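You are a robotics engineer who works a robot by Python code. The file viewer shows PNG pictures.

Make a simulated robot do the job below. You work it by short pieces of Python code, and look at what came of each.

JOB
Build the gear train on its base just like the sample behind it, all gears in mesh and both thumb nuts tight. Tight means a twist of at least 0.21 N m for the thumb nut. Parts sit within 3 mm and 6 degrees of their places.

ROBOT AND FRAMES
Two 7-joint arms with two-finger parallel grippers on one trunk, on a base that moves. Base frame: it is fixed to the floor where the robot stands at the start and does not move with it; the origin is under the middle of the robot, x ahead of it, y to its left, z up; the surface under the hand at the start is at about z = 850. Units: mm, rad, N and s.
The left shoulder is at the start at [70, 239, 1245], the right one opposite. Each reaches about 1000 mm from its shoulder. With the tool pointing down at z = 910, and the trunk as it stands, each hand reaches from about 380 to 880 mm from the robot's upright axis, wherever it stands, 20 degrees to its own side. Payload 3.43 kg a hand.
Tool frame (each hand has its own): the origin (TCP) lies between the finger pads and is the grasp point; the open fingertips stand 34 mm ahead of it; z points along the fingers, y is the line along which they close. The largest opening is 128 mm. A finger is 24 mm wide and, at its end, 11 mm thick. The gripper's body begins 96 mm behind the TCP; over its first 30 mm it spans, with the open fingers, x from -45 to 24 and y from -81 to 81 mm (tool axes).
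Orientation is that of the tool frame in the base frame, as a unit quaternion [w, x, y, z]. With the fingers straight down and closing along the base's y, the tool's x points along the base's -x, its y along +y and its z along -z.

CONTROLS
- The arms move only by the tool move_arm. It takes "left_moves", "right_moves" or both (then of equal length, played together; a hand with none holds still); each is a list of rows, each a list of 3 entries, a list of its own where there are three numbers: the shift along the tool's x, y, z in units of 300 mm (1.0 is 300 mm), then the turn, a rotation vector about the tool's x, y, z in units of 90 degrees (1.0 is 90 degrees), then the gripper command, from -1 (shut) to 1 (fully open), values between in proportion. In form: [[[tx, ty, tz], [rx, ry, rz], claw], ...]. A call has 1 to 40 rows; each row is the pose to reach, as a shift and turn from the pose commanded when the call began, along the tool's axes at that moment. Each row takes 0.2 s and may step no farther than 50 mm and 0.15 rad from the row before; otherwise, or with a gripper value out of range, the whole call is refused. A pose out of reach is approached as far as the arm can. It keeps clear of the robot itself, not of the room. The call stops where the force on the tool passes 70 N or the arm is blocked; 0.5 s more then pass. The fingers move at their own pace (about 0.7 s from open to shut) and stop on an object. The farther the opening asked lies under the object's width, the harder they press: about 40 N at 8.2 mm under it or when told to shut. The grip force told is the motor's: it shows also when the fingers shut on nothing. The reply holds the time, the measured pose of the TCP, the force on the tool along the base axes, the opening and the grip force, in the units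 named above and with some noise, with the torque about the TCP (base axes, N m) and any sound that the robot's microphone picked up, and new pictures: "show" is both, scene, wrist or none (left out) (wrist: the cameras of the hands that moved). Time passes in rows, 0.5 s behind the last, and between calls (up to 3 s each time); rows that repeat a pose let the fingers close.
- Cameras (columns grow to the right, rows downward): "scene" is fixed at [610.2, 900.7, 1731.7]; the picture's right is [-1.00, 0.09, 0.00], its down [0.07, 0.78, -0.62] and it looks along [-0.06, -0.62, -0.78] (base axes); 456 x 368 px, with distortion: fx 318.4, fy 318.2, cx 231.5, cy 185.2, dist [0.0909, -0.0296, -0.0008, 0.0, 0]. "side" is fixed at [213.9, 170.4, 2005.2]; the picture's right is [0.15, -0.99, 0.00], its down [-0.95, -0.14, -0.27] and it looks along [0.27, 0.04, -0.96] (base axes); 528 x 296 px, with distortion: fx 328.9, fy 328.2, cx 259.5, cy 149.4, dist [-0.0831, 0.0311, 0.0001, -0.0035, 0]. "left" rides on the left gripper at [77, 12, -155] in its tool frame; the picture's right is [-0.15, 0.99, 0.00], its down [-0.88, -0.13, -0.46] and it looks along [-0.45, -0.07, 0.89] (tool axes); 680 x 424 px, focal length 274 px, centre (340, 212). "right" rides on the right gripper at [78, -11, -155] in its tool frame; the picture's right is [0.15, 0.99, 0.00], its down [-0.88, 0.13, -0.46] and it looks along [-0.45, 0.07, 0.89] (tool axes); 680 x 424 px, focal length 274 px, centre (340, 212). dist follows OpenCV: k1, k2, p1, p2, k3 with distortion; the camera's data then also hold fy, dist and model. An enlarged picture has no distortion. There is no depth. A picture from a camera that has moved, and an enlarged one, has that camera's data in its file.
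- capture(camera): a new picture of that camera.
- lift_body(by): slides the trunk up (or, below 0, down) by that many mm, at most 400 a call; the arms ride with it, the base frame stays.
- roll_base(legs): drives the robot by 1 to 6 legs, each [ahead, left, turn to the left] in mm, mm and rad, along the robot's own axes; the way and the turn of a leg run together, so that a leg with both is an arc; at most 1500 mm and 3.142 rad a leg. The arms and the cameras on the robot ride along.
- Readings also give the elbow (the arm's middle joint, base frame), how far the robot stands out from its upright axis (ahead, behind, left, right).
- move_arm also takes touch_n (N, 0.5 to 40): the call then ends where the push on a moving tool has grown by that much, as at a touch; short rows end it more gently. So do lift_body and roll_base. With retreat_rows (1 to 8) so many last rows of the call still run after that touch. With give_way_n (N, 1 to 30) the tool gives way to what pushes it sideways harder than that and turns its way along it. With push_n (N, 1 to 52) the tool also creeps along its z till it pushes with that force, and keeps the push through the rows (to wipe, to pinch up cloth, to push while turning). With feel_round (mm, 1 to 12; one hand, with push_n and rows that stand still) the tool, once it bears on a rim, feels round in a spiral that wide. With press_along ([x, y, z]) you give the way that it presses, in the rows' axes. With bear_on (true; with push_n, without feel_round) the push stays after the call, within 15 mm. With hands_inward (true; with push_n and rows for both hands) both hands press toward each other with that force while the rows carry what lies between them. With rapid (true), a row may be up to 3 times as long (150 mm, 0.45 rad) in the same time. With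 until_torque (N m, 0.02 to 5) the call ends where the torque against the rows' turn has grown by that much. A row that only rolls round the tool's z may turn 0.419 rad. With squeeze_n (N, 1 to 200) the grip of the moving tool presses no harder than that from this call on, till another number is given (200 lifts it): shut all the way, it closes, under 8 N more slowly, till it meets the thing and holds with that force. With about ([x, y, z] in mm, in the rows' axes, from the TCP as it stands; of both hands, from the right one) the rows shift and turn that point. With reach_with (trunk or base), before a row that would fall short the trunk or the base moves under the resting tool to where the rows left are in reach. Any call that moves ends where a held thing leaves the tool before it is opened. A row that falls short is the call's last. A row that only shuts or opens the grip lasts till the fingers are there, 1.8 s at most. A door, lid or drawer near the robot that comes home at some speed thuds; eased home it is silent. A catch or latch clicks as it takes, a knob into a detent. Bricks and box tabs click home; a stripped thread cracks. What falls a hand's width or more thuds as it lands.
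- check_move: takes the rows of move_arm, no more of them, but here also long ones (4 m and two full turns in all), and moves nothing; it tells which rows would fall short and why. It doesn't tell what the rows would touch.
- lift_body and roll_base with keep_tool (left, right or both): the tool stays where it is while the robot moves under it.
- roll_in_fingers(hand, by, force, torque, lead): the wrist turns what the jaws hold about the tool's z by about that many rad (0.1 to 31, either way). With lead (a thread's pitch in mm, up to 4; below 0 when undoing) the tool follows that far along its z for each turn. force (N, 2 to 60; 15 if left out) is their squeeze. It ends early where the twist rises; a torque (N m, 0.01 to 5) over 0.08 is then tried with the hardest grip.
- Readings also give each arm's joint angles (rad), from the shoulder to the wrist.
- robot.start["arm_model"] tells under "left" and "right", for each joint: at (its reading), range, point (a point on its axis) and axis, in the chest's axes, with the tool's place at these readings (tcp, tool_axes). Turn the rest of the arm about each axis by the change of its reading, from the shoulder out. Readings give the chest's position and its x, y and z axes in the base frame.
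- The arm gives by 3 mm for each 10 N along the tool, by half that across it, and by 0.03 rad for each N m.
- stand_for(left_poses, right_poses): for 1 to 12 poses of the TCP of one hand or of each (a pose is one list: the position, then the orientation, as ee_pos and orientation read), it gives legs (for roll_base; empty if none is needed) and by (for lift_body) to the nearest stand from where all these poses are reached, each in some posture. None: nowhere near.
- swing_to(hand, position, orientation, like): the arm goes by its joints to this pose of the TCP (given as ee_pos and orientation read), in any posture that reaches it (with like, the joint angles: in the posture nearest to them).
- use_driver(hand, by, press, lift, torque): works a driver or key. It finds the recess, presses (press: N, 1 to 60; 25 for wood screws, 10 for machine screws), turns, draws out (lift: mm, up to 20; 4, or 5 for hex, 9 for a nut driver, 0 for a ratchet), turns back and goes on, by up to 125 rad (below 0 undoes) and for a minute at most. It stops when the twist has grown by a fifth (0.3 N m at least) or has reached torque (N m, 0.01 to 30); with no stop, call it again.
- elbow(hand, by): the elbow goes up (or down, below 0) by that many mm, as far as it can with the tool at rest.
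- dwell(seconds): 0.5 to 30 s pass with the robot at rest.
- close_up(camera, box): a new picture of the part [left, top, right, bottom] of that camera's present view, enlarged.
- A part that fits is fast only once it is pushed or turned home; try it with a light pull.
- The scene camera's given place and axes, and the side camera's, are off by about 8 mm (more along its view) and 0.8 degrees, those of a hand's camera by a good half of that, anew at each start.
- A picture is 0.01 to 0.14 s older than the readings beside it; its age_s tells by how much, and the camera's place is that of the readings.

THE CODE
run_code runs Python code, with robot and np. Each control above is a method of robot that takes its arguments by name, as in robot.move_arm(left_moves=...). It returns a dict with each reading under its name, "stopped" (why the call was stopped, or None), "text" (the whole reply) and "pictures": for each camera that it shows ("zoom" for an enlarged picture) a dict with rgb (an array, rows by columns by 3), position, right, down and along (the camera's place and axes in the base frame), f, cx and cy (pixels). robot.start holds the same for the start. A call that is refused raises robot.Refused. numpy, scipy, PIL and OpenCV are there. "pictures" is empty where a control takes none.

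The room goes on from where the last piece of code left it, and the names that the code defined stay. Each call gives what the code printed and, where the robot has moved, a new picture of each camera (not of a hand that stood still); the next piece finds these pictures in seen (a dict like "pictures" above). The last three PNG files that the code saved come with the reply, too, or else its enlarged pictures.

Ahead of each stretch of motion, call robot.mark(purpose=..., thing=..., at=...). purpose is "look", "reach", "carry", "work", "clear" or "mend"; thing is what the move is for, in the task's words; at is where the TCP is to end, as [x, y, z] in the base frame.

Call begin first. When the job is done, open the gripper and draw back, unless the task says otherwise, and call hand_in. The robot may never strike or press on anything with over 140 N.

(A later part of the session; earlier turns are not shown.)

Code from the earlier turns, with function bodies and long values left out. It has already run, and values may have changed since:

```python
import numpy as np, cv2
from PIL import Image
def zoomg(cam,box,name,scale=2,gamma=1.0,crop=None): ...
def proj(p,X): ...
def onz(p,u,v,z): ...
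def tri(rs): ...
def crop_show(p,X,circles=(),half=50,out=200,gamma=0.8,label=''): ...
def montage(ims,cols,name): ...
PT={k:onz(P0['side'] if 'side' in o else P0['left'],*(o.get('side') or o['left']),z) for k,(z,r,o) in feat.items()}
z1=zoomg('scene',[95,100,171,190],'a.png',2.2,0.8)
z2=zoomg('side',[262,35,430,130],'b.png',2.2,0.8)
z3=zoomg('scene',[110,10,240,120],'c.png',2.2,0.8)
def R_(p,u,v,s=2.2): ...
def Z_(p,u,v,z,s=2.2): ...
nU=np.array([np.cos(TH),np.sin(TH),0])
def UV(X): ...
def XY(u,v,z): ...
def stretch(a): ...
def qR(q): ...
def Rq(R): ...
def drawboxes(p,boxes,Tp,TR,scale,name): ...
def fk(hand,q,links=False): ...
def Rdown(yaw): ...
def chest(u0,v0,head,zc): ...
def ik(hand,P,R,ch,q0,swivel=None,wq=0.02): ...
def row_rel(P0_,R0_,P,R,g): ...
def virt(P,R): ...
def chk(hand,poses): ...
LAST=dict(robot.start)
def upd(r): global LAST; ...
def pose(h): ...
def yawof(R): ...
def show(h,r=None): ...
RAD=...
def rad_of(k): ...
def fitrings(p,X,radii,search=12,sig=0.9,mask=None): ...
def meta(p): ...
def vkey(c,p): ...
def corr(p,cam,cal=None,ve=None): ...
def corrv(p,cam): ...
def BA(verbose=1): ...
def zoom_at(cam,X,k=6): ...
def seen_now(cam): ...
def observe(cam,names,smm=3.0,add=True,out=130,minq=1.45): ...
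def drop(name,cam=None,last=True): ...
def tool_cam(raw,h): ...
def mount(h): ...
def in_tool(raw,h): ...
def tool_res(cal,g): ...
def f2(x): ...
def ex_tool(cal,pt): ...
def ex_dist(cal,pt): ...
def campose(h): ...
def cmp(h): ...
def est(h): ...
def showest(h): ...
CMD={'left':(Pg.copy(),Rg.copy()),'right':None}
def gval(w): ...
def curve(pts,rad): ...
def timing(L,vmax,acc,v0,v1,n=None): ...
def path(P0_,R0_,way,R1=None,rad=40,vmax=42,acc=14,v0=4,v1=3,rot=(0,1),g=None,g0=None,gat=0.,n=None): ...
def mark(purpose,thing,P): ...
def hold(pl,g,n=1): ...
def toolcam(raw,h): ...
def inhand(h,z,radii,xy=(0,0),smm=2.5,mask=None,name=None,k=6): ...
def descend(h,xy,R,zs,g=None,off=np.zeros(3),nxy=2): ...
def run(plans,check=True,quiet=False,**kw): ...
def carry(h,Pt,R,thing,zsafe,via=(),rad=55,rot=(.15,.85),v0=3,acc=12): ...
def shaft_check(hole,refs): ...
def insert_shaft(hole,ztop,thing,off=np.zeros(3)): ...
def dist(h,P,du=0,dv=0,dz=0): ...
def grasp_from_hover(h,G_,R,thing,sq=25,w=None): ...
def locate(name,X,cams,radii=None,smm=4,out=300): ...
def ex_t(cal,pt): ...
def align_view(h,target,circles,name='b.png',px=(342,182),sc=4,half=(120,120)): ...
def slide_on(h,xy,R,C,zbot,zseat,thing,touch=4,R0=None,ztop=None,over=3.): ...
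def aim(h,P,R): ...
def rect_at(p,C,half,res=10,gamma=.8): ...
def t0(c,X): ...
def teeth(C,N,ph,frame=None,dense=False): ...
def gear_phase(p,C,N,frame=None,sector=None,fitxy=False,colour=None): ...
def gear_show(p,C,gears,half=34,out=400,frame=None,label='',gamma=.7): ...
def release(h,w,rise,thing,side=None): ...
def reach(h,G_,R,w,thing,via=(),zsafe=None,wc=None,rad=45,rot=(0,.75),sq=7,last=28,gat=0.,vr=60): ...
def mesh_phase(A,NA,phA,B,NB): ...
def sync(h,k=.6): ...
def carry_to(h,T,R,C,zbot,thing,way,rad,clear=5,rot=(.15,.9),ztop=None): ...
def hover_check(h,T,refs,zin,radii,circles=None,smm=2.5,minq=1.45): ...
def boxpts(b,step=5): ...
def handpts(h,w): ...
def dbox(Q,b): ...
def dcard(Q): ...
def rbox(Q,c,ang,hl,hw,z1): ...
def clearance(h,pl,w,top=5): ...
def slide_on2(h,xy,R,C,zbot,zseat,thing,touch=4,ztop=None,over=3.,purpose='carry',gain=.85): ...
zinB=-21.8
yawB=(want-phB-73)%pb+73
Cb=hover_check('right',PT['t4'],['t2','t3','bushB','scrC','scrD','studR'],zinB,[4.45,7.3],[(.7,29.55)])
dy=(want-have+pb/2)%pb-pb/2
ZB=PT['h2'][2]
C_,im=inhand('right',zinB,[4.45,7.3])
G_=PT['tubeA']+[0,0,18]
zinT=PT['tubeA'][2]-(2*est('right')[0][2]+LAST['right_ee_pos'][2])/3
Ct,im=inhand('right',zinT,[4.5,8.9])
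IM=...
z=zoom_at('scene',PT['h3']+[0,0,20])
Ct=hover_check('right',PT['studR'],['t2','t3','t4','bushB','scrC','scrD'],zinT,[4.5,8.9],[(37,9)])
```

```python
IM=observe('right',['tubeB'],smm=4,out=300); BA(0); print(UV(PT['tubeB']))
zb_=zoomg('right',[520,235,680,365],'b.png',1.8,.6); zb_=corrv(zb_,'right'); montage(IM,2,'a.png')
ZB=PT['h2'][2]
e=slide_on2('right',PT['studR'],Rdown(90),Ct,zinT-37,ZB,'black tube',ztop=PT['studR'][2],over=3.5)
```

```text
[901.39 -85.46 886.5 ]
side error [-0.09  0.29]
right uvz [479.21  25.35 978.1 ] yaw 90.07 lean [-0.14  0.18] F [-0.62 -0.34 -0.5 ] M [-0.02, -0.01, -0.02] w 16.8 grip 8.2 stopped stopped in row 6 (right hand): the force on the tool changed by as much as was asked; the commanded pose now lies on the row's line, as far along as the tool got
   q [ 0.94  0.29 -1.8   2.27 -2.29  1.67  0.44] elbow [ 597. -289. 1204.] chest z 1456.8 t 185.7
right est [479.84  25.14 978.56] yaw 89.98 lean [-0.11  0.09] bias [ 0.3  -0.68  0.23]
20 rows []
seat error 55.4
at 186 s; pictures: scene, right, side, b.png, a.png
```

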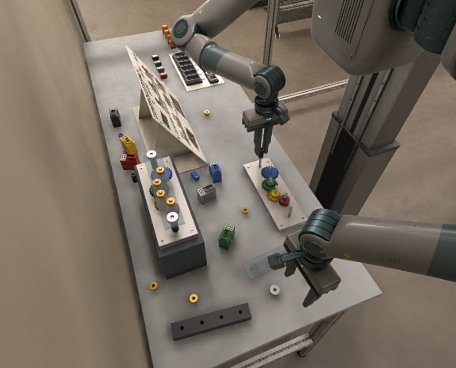

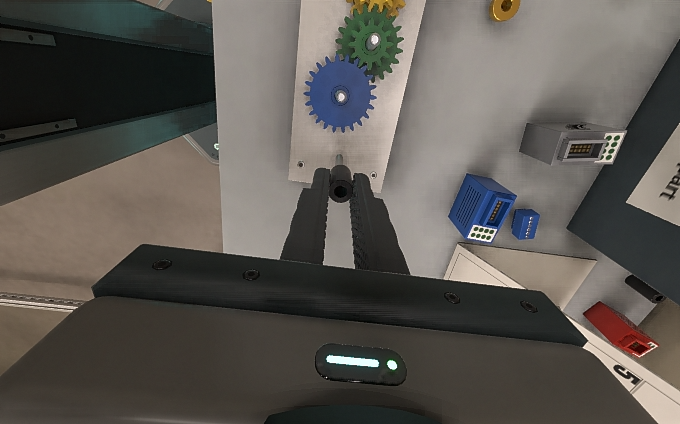

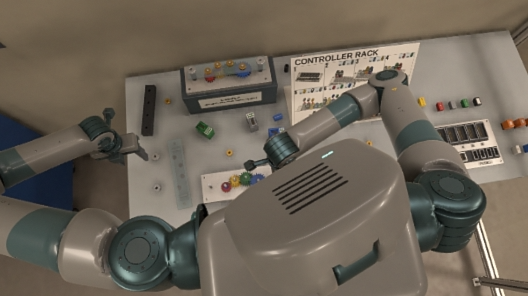

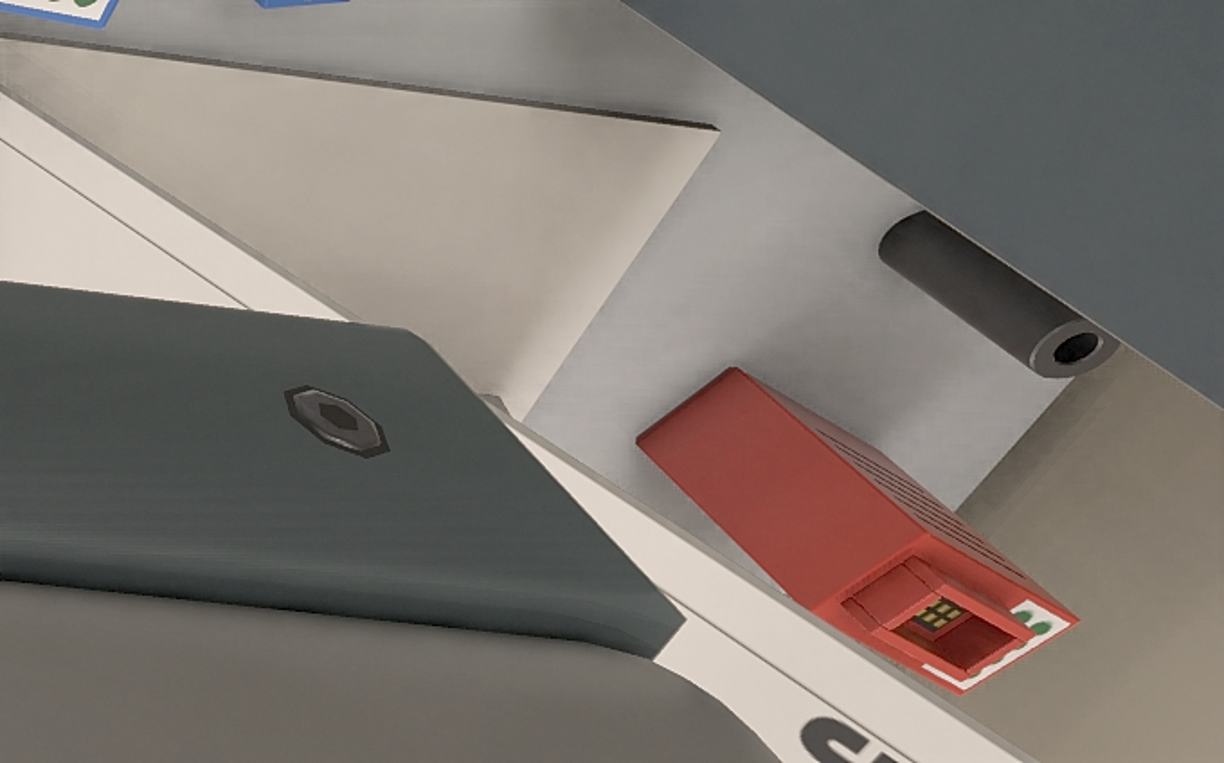

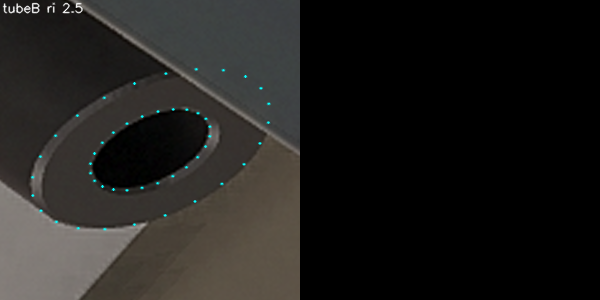

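```python
Ct2=hover_check('right',PT['studR'],['t3','t4','scrC','scrD','tubeB'],zinT,[4.5,8.9],[(37,9)])
Pe,Re=est('right'); Bt=Pe+Re@np.array([Ct2[0],-Ct2[1],-(zinT-37)]); print(UV(Bt),UV(PT['studR']))
p=corr(zoom_at('scene',Bt),'scene')
Image.fromarray(crop_show(p,Bt,[(Bt,9),(PT['studR']-[0,0,10],4),(PT['studR']-[0,0,56],4)],half=50,out=900,gamma=.6)).save('c.png')
```

```text
right est [479.86  25.94 978.31] yaw 89.99 lean [-0.08  0.17] bias [ 0.32  0.12 -0.02]
in hand [  1.85   0.46 -16.3 ]
target in tool [  1.27   0.86 -52.95]
[479.33  27.95 925.02] [478.92  27.34 925.42]
at 186 s; pictures: a.png, b.png, c.png
```

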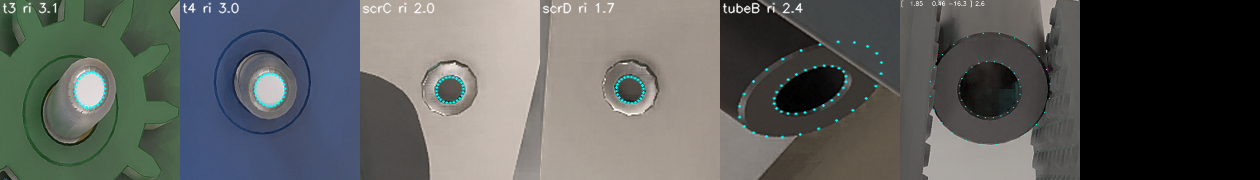

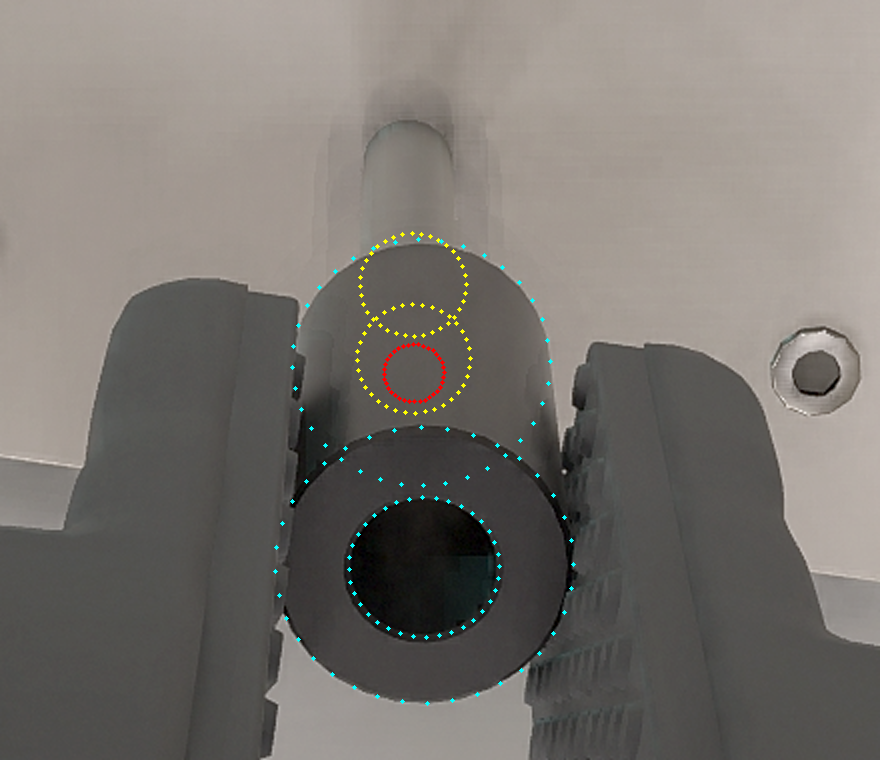

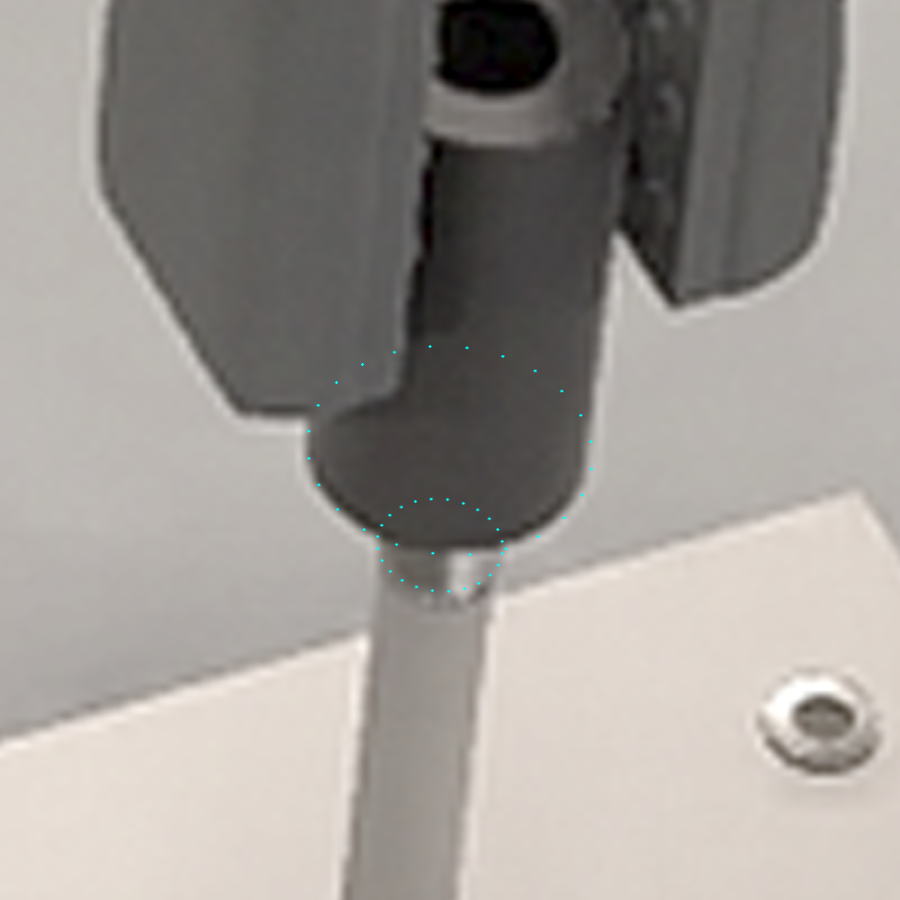

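```python
P,R=CMD['right']; ze=ZB-(zinT-37); z0=978.3; d=XY(-.55,-.55,0)
zs=[z0+.7,z0+.5,z0-1,z0-3]+list(np.arange(z0-7,ze+4,-5))+[ze+2,ze+.5,ze-.7,ze-1.9,ze-3,ze-4]
pl=[(P+d+[0,0,z-z0],R,None) for z in zs]
mark('mend','black tube',np.r_[PT['studR'][:2],ze]); r=run({'right':pl},touch_n=4); print(ze)
```

```text
right uvz [479.36  25.83 922.3 ] yaw 90.07 lean [0.02 0.16] F [ 0.39 -0.43 -0.1 ] M [0.03, -0.03, 0.0] w 16.8 grip 8.1 stopped stopped in row 19 (right hand): the force on the tool changed by as much as was asked; the commanded pose now lies on the row's line, as far along as the tool got
   q [ 0.87  0.3  -1.86  2.15 -2.39  1.57  0.38] elbow [ 577. -297. 1180.] chest z 1456.8 t 190.0
right est [479.23  26.   920.91] yaw 89.97 lean [-0.12  0.2 ] bias [ 0.24  0.74 -0.69]
19 rows []
922.8787583287788
at 190 s; pictures: scene, right, side
```

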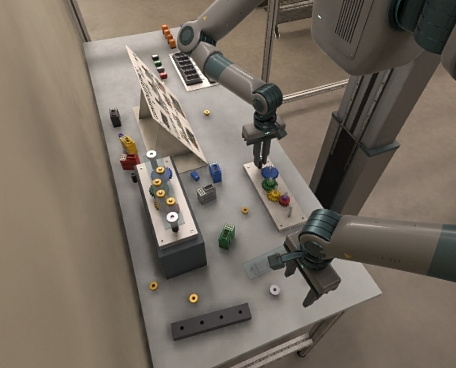

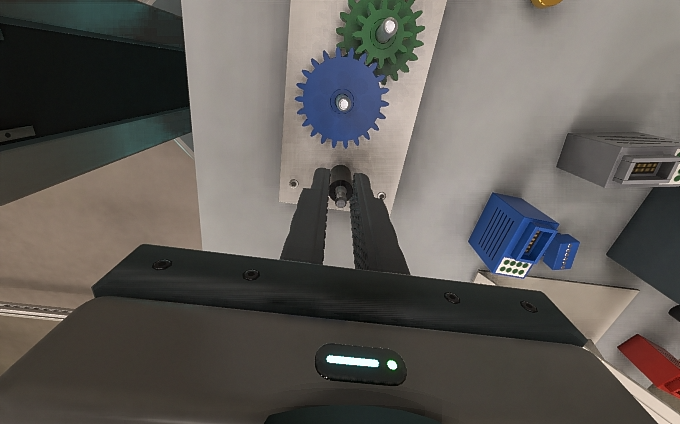

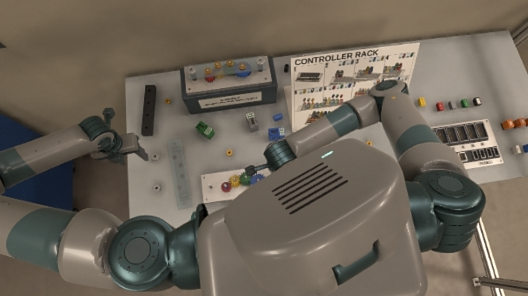

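```python
a=corr(z1,'scene');b=corr(z2,'side');c=corr(z3,'scene')
print('card TL',UV(tri([R_(a,683,172),R_(b,198,172)])[0]),'TR',UV(tri([R_(c,134,260),R_(b,1079,54)])[0]))
ZT=PT['h2'][2]-20.3
print('gusset foot',UV(Z_(a,553,177,ZT+3)),UV(Z_(a,694,462,ZT+3)),'gusset top',[UV(onz(a,731/2.2,211/2.2,z)).round() for z in(1000,1040,1080)])
for nm,uvs in {'blk':[(288,80),(356,70),(366,151),(298,162)],'yel':[(376,343),(440,314),(512,388),(448,420)],'red':[(392,495),(540,493),(528,548),(378,548)]}.items():
    Q=np.array([UV(Z_(a,*uv,ZT+52)) for uv in uvs]); print(nm,Q[:,:2].round().tolist(),Q.mean(0).round())
print(UV(PT['purpD']),UV(PT['tubeB']))
for nm,G_ in (('purpD',PT['purpD']+[0,0,24.5]),('tubeB',PT['tubeB']+[0,0,20])):
    for yw in (110,125,135,145,155,170):
        pl=[(G_+[0,0,dz],Rdown(yw)) for dz in range(0,280,12)]
        print(nm,yw,[(k[0]+'-'+k[1],d) for k,d,i in clearance('right',pl,30,4)])
```

```text
card TL [ 794.53  -62.42 1113.49] TR [ 793.8  -481.1  1114.88]
gusset foot [ 824.58 -397.84  852.31] [ 806.18 -201.16  852.31] gusset top [array([ 772., -172., 1000.]), array([ 776., -125., 1040.]), array([ 780.,  -78., 1080.])]
blk [[921.0, -442.0], [892.0, -438.0], [897.0, -382.0], [925.0, -385.0]] [ 909. -412.  901.]
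yel [[913.0, -262.0], [886.0, -270.0], [867.0, -217.0], [894.0, -209.0]] [ 890. -240.  901.]
red [[921.0, -176.0], [868.0, -156.0], [878.0, -130.0], [931.0, -150.0]] [ 899. -153.  901.]
[ 907.72 -323.1   861.11] [901.39 -85.49 886.51]
purpD 110 [('body-wall', -0.4), ('wrist-wall', 12.8), ('flange-wall', 31.8), ('side-wall', 33.7)]
purpD 125 [('body-wall', 2.0), ('wrist-wall', 12.9), ('side-wall', 25.9), ('cam-card', 28.0)]
purpD 135 [('body-wall', 6.1), ('wrist-wall', 12.9), ('cam-card', 17.8), ('side-wall', 22.4)]
purpD 145 [('cam-card', 10.3), ('body-wall', 12.3), ('wrist-wall', 12.8), ('side-wall', 20.3)]
purpD 155 [('cam-card', 5.8), ('wrist-wall', 12.8), ('side-wall', 19.7), ('body-wall', 20.1)]
purpD 170 [('cam-card', 4.9), ('wrist-wall', 12.9), ('fing-yelmod', 21.4), ('side-wall', 21.6)]
tubeB 110 [('body-wall', 5.9), ('cam-stop', 7.9), ('wrist-wall', 19.1), ('fing-redmod', 22.3)]
tubeB 125 [('body-wall', 8.3), ('cam-stop', 13.3), ('fing-redmod', 17.1), ('wrist-wall', 19.3)]
tubeB 135 [('body-wall', 12.5), ('fing-redmod', 16.1), ('wrist-wall', 19.2), ('cam-stop', 24.0)]
tubeB 145 [('cam-card', 10.7), ('fing-redmod', 16.2), ('body-wall', 18.6), ('wrist-wall', 19.2)]
tubeB 155 [('cam-card', -0.2), ('fing-redmod', 17.3), ('body-ped', 18.6), ('wrist-wall', 19.1)]
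tubeB 170 [('cam-card', -1.0), ('body-ped', 12.5), ('body-sbase', 15.3), ('fing-redmod', 16.6)]
at 190 s; pictures: none, as the robot has not moved
```

```python
sync('right',.5)
release('right',28,48,'black tube')
P,R0=CMD['right']; Gd=PT['purpD']+[0,0,24.5]; Ph=np.r_[Gd[:2],1010.]
pl=path(P,R0,[XY(620,-30,1075),XY(720,-210,1205),XY(896,-323,1200),Ph+[0,0,50],Ph],Rdown(143),rad=[80,80,50,20],rot=(.05,.65),g=gval(30),acc=10,v1=2)
print(len(pl),clearance('right',pl,30))
if clearance('right',pl,30)[0][1]>10:
    mark('reach','purple spacer',Ph); r=run({'right':pl})
    IM=observe('right',['purpD','tubeB'],smm=3,out=300); BA(0); showest('right'); montage(IM,2,'a.png')
    zq=zoomg('scene',[85,60,205,190],'b.png',2.4,.6)
```

```text
5 rows []
23 [(('body', 'wall'), 10.9, 20), (('wrist', 'wall'), 13.0, 20), (('side', 'wall'), 20.6, 20), (('flange', 'wall'), 31.9, 20), (('fing', 'wall'), 40.9, 20)]
right uvz [ 908.14 -325.93 1010.4 ] yaw 142.89 lean [-0.1   0.05] F [0.4 0.3 0. ] M [-0.03, 0.01, 0.01] w 30.3 grip 0.0 stopped None
   q [ 1.25  0.67 -1.56  1.13 -1.72  1.29 -2.03] elbow [ 598. -439. 1346.] chest z 1456.4 t 197.6
right est [ 906.65 -324.22 1010.42] yaw 142.76 lean [-0.09 -0.03] bias [-1.07 -1.12  0.42]
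23 rows []
right est [ 906.93 -323.96 1010.41] yaw 142.78 lean [-0.06 -0.02] bias [-0.79 -0.86  0.41]
at 198 s; pictures: scene, right, side, a.png, b.png
```

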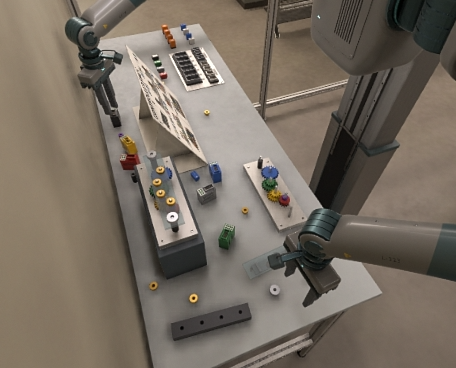

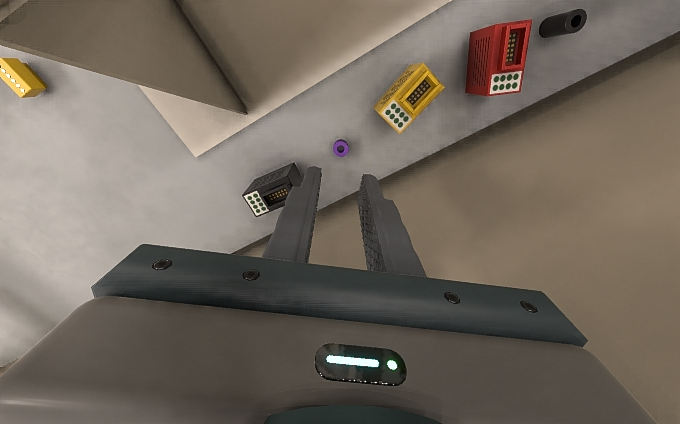

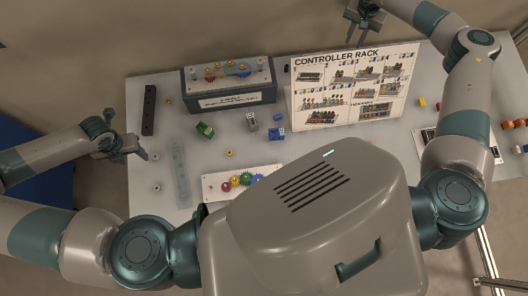

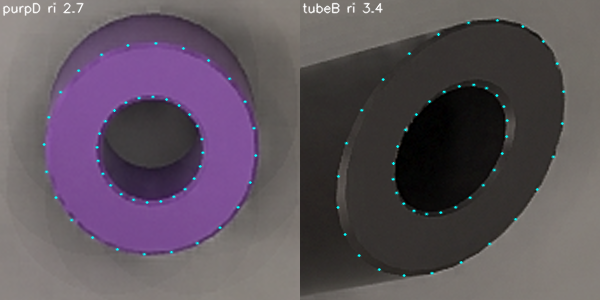

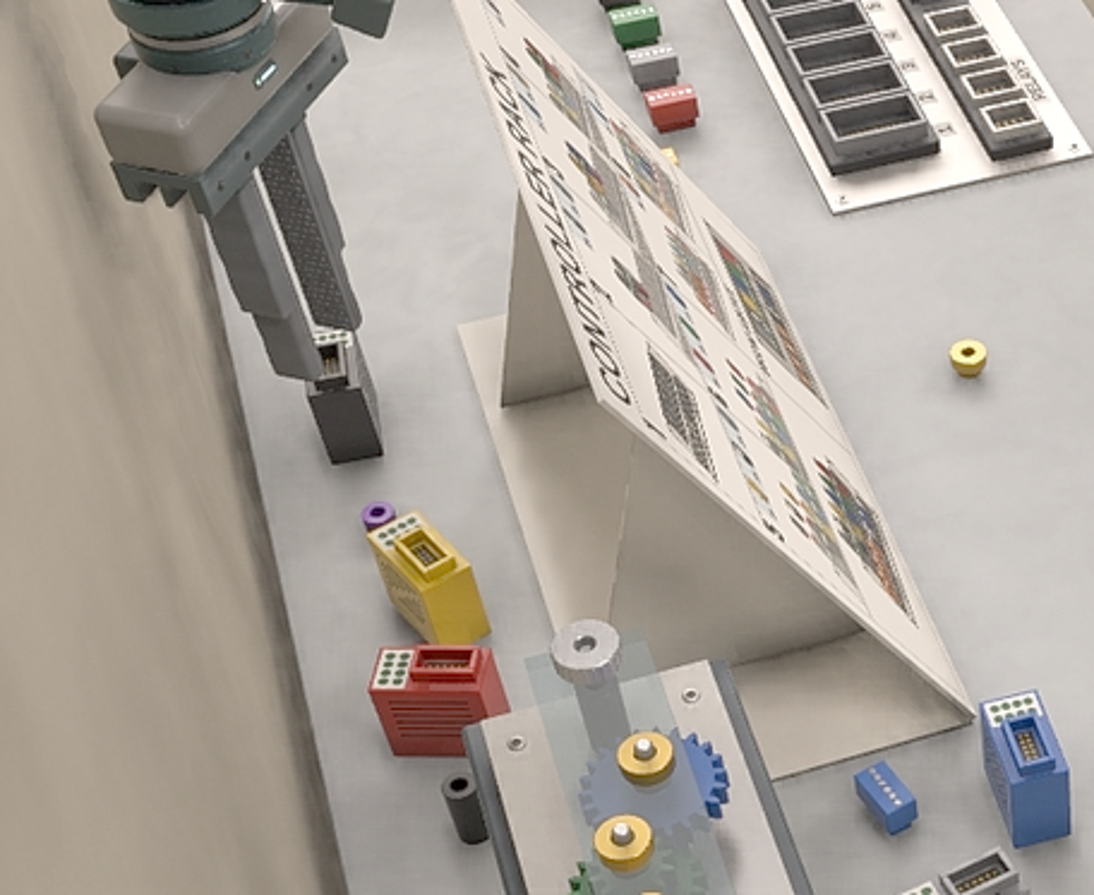

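```python
ch=(np.array(LAST['chest position']),np.array(LAST['chest axes']).T)
def fore_clear(E,W,r=43):
    Q=np.linspace(UV(E),UV(W),60); return float(dcard(Q).min()-r)
q=np.array(LAST['right_joint angles']); _,_,pts,_=fk('right',q,True); print([UV(ch[1]@p+ch[0]).round() for p in pts[3:6]])
Gd=PT['purpD']+[0,0,24.5]; print(UV(Gd))
for sw in (None,1270,1300,1330,1360):
    q2,e,pts=ik('right',Gd,Rdown(143),ch,q,swivel=sw,wq=.02 if sw is None else .002); print(sw,q2,round(e,1),UV(pts[3]).round(),UV(pts[4]).round(),UV(pts[5]).round(),round(fore_clear(pts[4],pts[5]),1))
z=zoom_at('side',XY(800,-370,1270),k=3); p=corr(z,'side'); _,_,pts,_=fk('right',q,True); pts=pts@ch[1].T+ch[0]
im=cv2.resize((255*(z['rgb']/255.)**.6).astype(np.uint8),None,fx=2,fy=2,interpolation=cv2.INTER_CUBIC)
for t in np.linspace(0,1,5):
    X=pts[5]+(pts[4]-pts[5])*t; uv=proj(p,X)*2; cv2.circle(im,(int(uv[0]),int(uv[1])),int(2*43*p['f']/np.linalg.norm(X-p['position'])),(255,0,0),1)
Image.fromarray(im).save('a.png')
```

```text
[array([ 603., -445., 1344.]), array([ 709., -428., 1310.]), array([ 905., -328., 1247.])]
[ 907.54 -323.46  885.54]
None [ 1.09  0.5  -1.56  0.78 -1.72  1.11 -2.19] 0.0 [ 612. -383. 1274.] [ 712. -385. 1222.] [ 908. -323. 1122.] 10.4
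1270 [ 1.07  0.5  -1.5   0.78 -1.77  1.14 -2.2 ] 0.0 [ 609. -382. 1269.] [ 709. -385. 1218.] [ 908. -323. 1122.] 8.9
1300 [ 1.18  0.49 -1.84  0.78 -1.5   1.01 -2.19] 0.0 [ 625. -380. 1299.] [ 723. -382. 1243.] [ 908. -323. 1122.] 17.4
1330 [ 1.29  0.44 -2.21  0.78 -1.17  0.87 -2.23] 0.0 [ 643. -365. 1329.] [ 739. -370. 1269.] [ 908. -323. 1122.] 27.9
1360 [ 1.38  0.36 -2.57  0.78 -0.78  0.75 -2.34] 0.0 [ 660. -339. 1352.] [ 753. -348. 1289.] [ 908. -323. 1122.] 38.3
at 198 s; pictures: a.png
```

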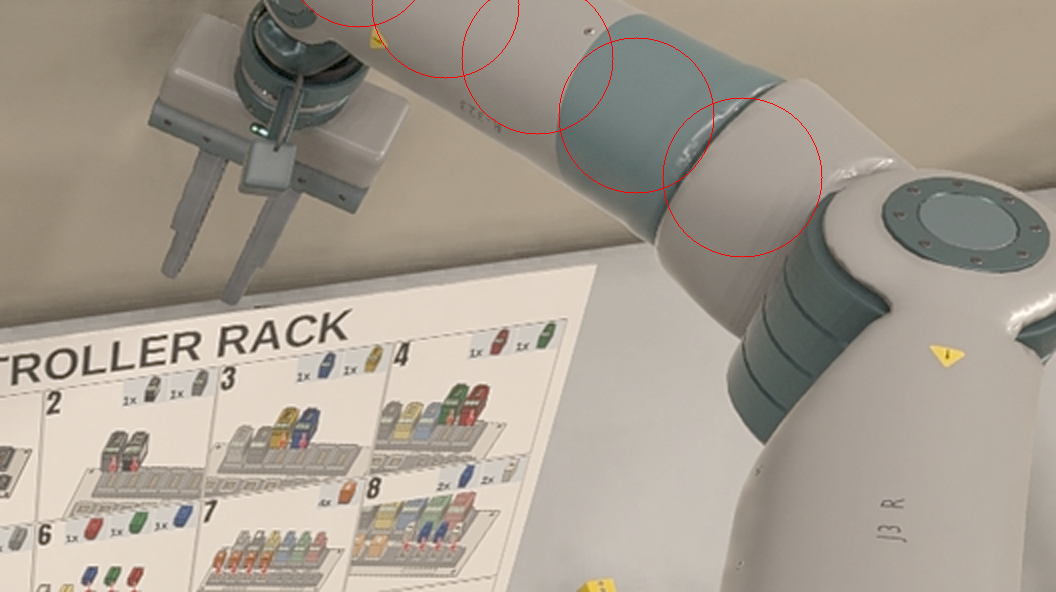

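```python
mark('reach','purple spacer',Gd)
r=upd(robot.elbow(hand='right',by=90)); show('right'); showest('right')
q=np.array(LAST['right_joint angles'])
q2,e,pts=ik('right',Gd,Rdown(143),ch,q); print(q2,round(e,1),UV(pts[3]).round(),round(fore_clear(pts[4],pts[5],49),1))
```

```text
right uvz [ 908.15 -325.52 1010.5 ] yaw 142.89 lean [-0.1   0.05] F [ 0.64  0.75 -0.2 ] M [-0.01, -0.02, 0.01] w 30.3 grip 0.1 stopped None
   q [ 1.57  0.58 -2.27  1.13 -1.23  0.95 -2.06] elbow [ 634. -417. 1432.] chest z 1456.0 t 199.3
right est [ 906.67 -323.88 1010.52] yaw 142.76 lean [-0.   -0.04] bias [-1.05 -0.78  0.52]
[ 1.29  0.45 -2.2   0.78 -1.17  0.87 -2.23] 0.0 [ 643. -365. 1328.] 21.9
at 199 s; pictures: scene, side
```

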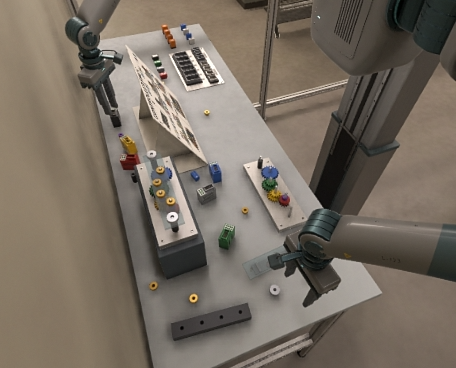

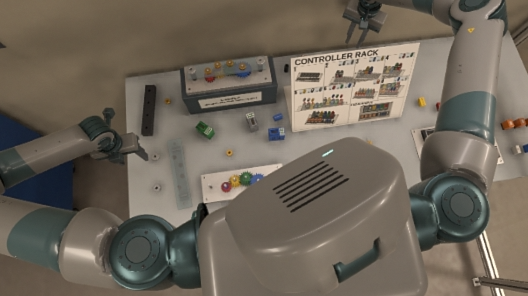

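```python
P,R=CMD['right']; Pe=np.r_[(est('right')[0][:2]*2+np.array(LAST['right_ee_pos'])[:2])/3,1010.5]; d=np.r_[(Gd-Pe)[:2],0]; print(UV(d))
zs=np.linspace(1010.5,912,11)[1:]
pl=[(P+d+[0,0,z-Pe[2]],R,None) for z in zs]
mark('reach','purple spacer',Gd); r=run({'right':pl},touch_n=4)
q=np.array(LAST['right_joint angles'])
q2,e,pts=ik('right',Gd,Rdown(143),ch,q); print(q2,round(e,1),UV(pts[3]).round(),round(fore_clear(pts[4],pts[5],49),1))
IM=observe('right',['purpD'],smm=3,out=300); BA(0); showest('right'); montage(IM,2,'a.png')
zq=zoomg('scene',[75,40,195,170],'b.png',2.4,.6)
```

```text
[0.37 0.96 0.  ]
right uvz [ 906.46 -325.95  910.9 ] yaw 142.78 lean [-0.26  0.  ] F [-0.56 -0.14 -0.4 ] M [-0.01, 0.01, -0.01] w 30.3 grip 0.1 stopped None
   q [ 1.32  0.51 -2.11  0.88 -1.3   0.92 -2.15] elbow [ 634. -387. 1346.] chest z 1457.0 t 203.7
right est [ 907.1  -323.67  910.53] yaw 142.81 lean [-0.2  -0.12] bias [-0.99 -1.54 -0.97]
10 rows []
[ 1.26  0.46 -2.09  0.78 -1.28  0.91 -2.21] 0.0 [ 638. -371. 1320.] 18.6
right est [ 907.08 -323.46  910.49] yaw 142.81 lean [-0.2  -0.11] bias [-1.01 -1.32 -1.01]
at 204 s; pictures: scene, right, side, a.png, b.png
```

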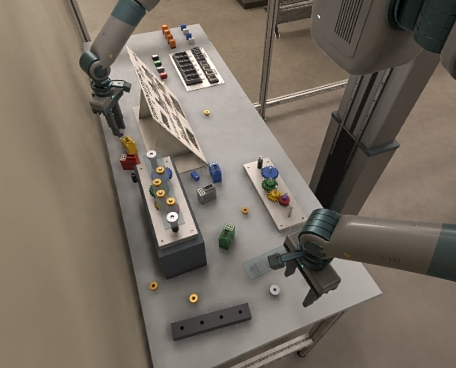

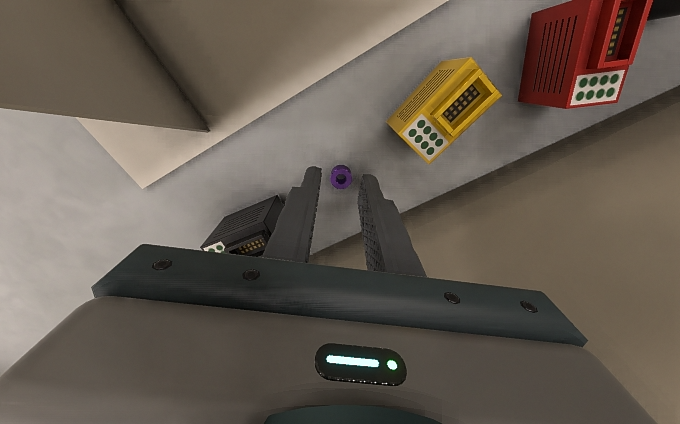

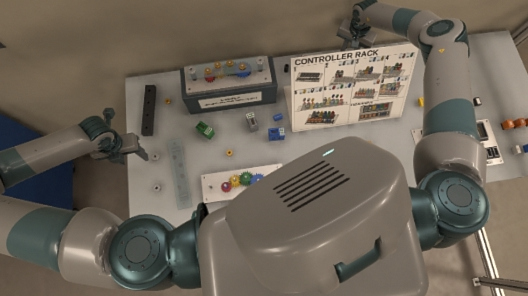

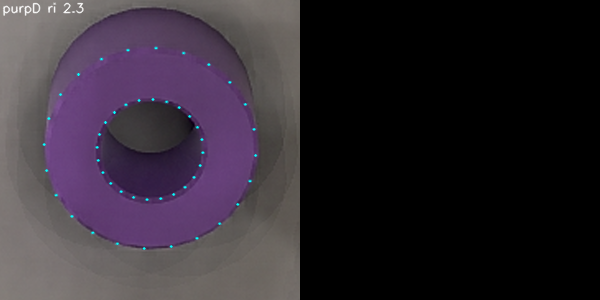

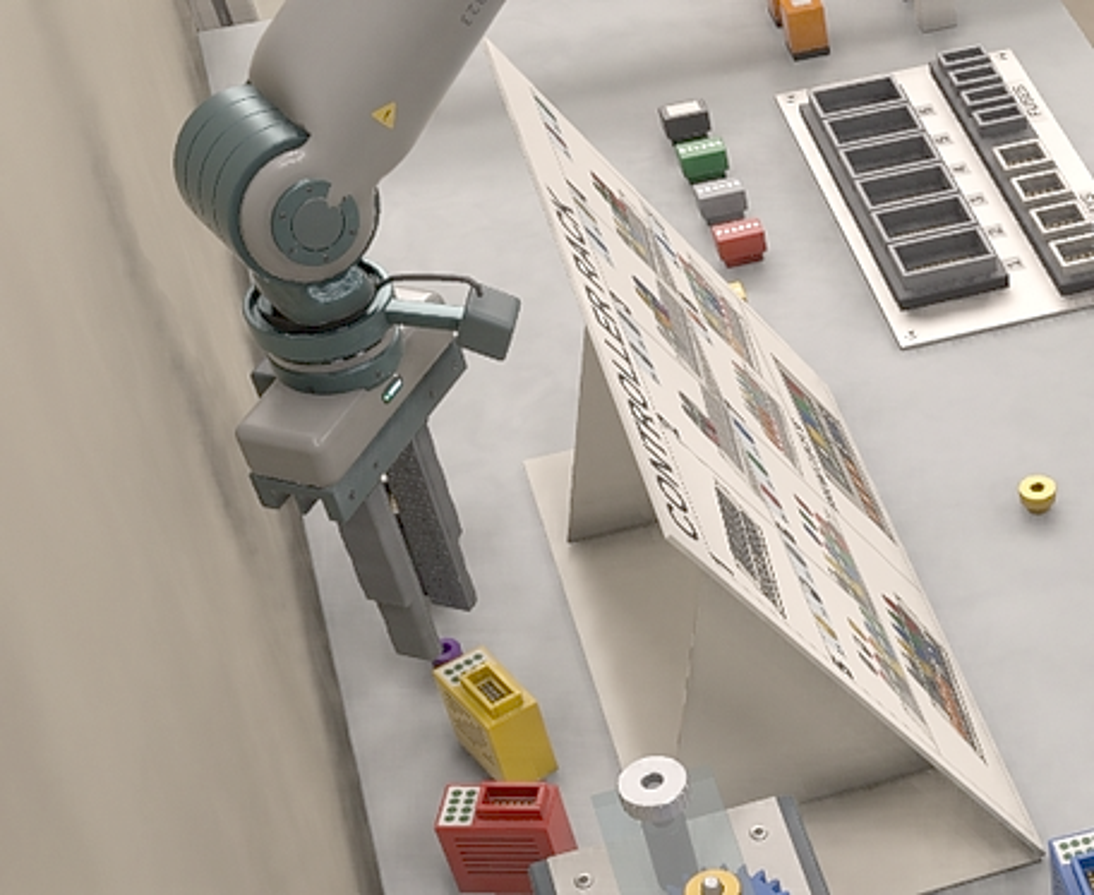

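```python
P,R=CMD['right']; Pe=est('right')[0]; Gd=PT['purpD']+[0,0,24.7]; d=Gd-Pe; print(UV(d))
pl=[(P+d*[min(1,2*f),min(1,2*f),f],R,None) for f in(.2,.5,.78,.94,1)]
pl=hold(hold(hold(pl,None),gval(22)),gval(14.5))
mark('reach','purple spacer',Gd); r=run({'right':pl},squeeze_n=7)
zin=PT['purpD'][2]-(est('right')[0][2]+LAST['right_ee_pos'][2]+Gd[2])/3
Cp,im=inhand('right',zin,[4.45,8.9],name='a.png'); print(Cp)
zq=zoomg('scene',[75,40,195,170],'b.png',2,.6)
```

```text
[  0.48  -0.13 -24.76]
right uvz [ 907.16 -324.28  885.  ] yaw 142.89 lean [-0.2   0.36] F [ 0.47  1.22 -0.2 ] M [0.02, -0.02, -0.03] w 17.3 grip 5.9 stopped None
   q [ 1.26  0.48 -2.08  0.79 -1.28  0.92 -2.22] elbow [ 632. -373. 1325.] chest z 1457.0 t 206.7
right est [ 906.9  -322.99  886.13] yaw 142.82 lean [-0.3   0.33] bias [-1.67 -0.73 -0.6 ]
8 rows []
[ -0.99   0.64 -24.59]
at 207 s; pictures: scene, right, side, a.png, b.png
```

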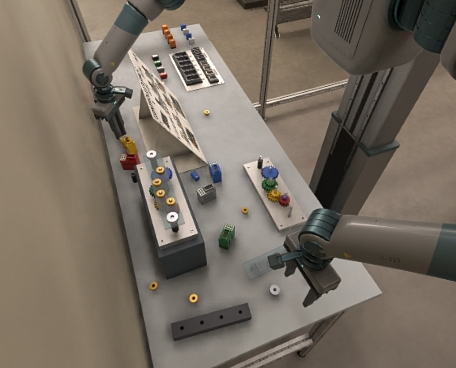

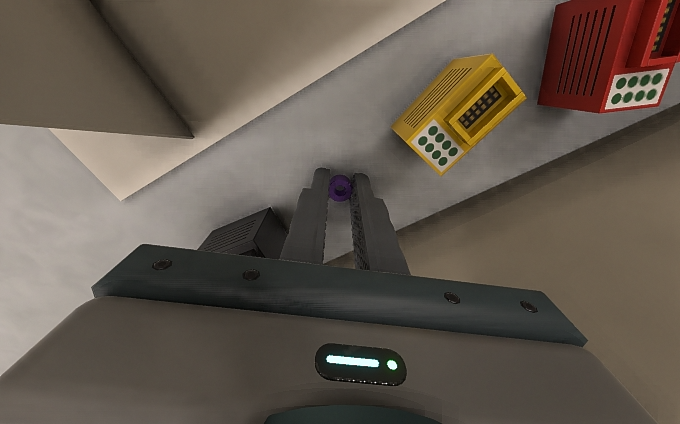

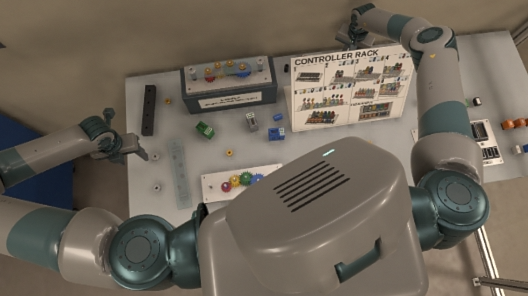

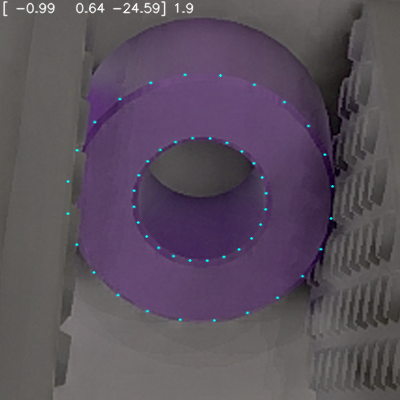

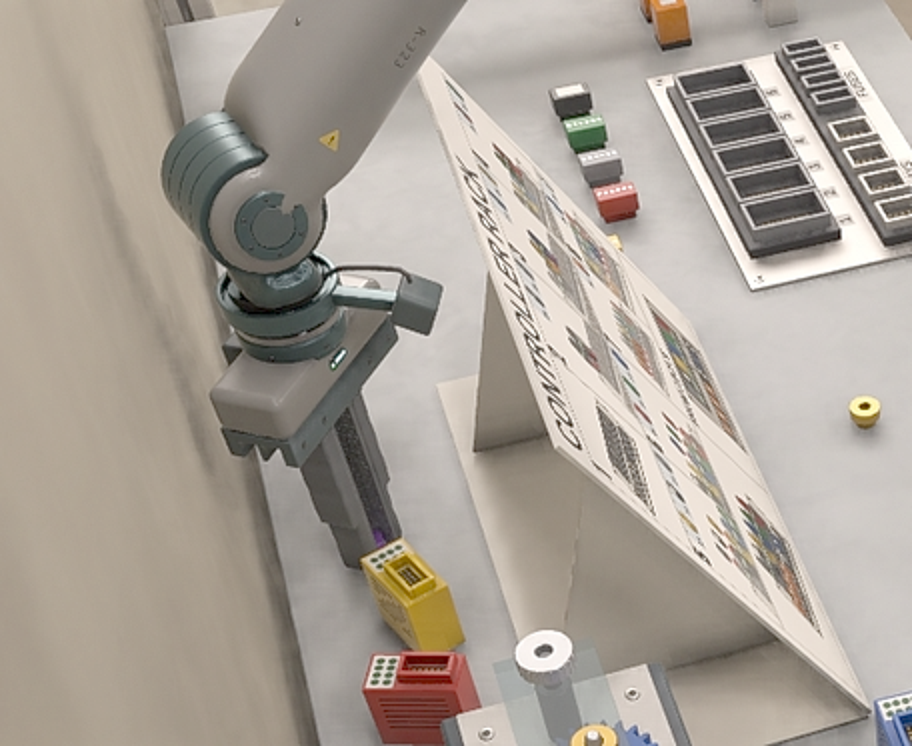

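```python
def out_of_gap(h,zup,way,Pt,R,rad,rot):
    P,R0=CMD[h]; A=np.r_[P[:2],zup]
    pl=path(P,R0,[A],vmax=24,acc=8,v0=3,v1=24)
    return pl+path(A,R0,way+[Pt],R,rad=rad,acc=10,v0=24,v1=1,rot=rot)
R=Rdown(90); Pt=np.r_[PT['t2'][:2]-(R@[Cp[0],-Cp[1],0])[:2],PT['t2'][2]-(zin-12)+5]
P=CMD['right'][0]; Pt_c=Pt+XY(.5,.5,0)
pl=out_of_gap('right',1000,[np.r_[P[:2]-6*nU[:2],1200],XY(740,-200,1205),XY(530,110,1010),Pt_c+[0,0,16]],Pt_c,R,[70,80,50,14],(.28,.85))
print(len(pl),clearance('right',pl,18))
mark('carry','purple spacer',Pt); r=run({'right':pl})
Cp=hover_check('right',PT['t2'],['t1','t3','t4','bushB','scrA','scrB','studL'],zin,[4.45,8.9],[(12,9)])
```

```text
30 [(('body', 'wall'), 10.0, 0), (('wrist', 'wall'), 12.1, 0), (('cam', 'card'), 12.4, 2), (('side', 'wall'), 19.7, 0), (('fing', 'yelmod'), 30.4, 0)]
right uvz [489.58 166.89 970.9 ] yaw 90.07 lean [0.02 0.16] F [ 0.41 -0.02 -0.5 ] M [-0.02, 0.05, 0.0] w 17.3 grip 4.9 stopped None
   q [ 1.31 -0.18 -2.12  1.94 -2.02  1.22  0.7 ] elbow [ 667.  -96. 1337.] chest z 1458.5 t 213.1
right est [489.12 168.58 969.91] yaw 89.94 lean [0.03 0.22] bias [0.33 2.06 1.6 ]
30 rows []
right est [488.68 166.87 970.37] yaw 89.80 lean [0.08 0.23] bias [-0.1   0.35  2.07]
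in hand [ -1.37   0.72 -24.59]
target in tool [ -2.02   1.09 -43.65]
at 213 s; pictures: scene, right, side, a.png, b.png
```

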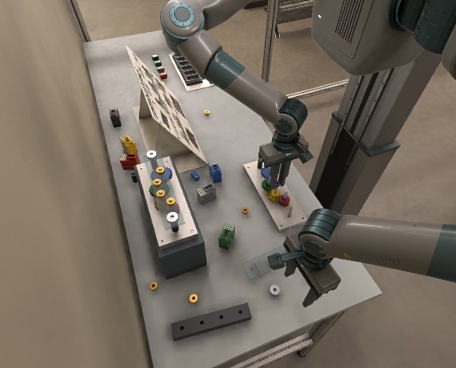

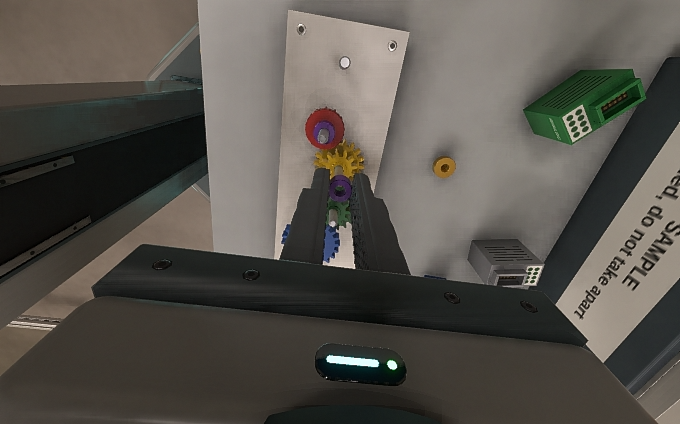

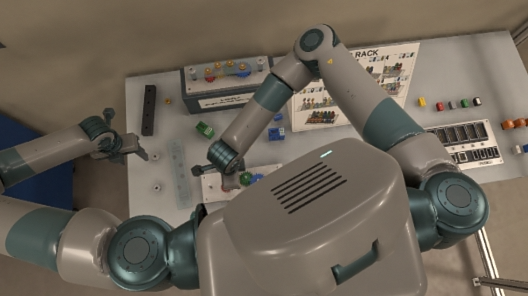

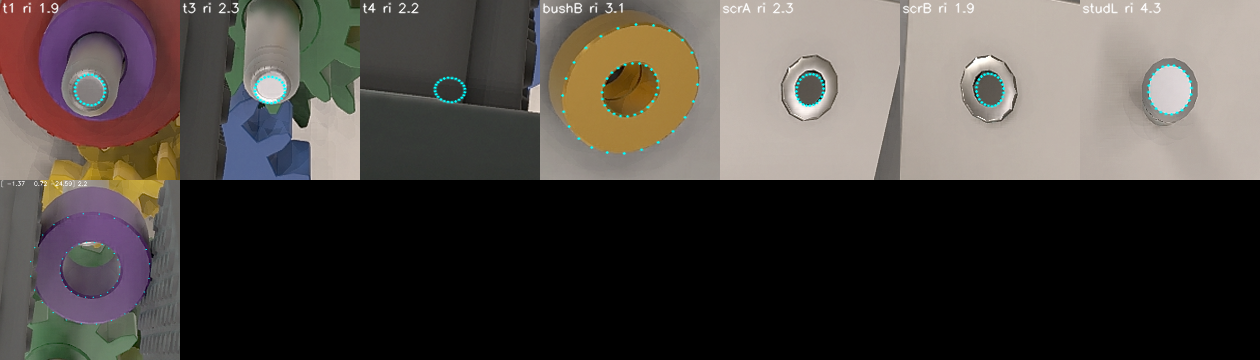

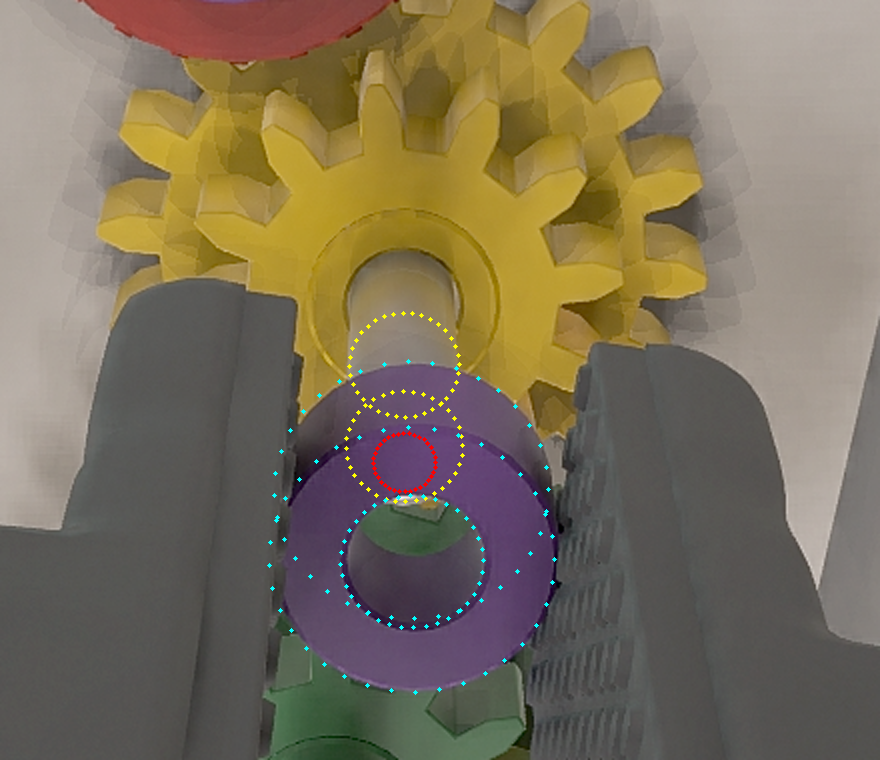

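```python
drop('t4','right'); BA(0); showest('right'); ZB=PT['h2'][2]
e=slide_on2('right',PT['t2'],Rdown(90),np.array([-1.35,.42]),zin-12,ZB+24,'purple spacer')
```

```text
right est [488.81 166.87 970.69] yaw 89.85 lean [0.03 0.19] bias [0.02 0.35 2.38]
side error [-0.73 -0.59]
right uvz [488.47 165.97 929.4 ] yaw 90.07 lean [0.02 0.16] F [-0.23 -0.77 -0.2 ] M [-0.01, -0.02, 0.02] w 17.3 grip 5.5 stopped stopped in row 15 (right hand): the force on the tool changed by as much as was asked; the commanded pose now lies on the row's line, as far along as the tool got
   q [ 1.2  -0.16 -2.13  1.87 -2.09  1.24  0.65] elbow [ 648. -103. 1289.] chest z 1456.4 t 216.7
right est [488.99 167.2  928.86] yaw 89.97 lean [0.06 0.26] bias [ 0.83  1.17 -0.27]
15 rows []
seat error -1.1
at 217 s; pictures: scene, right, side
```

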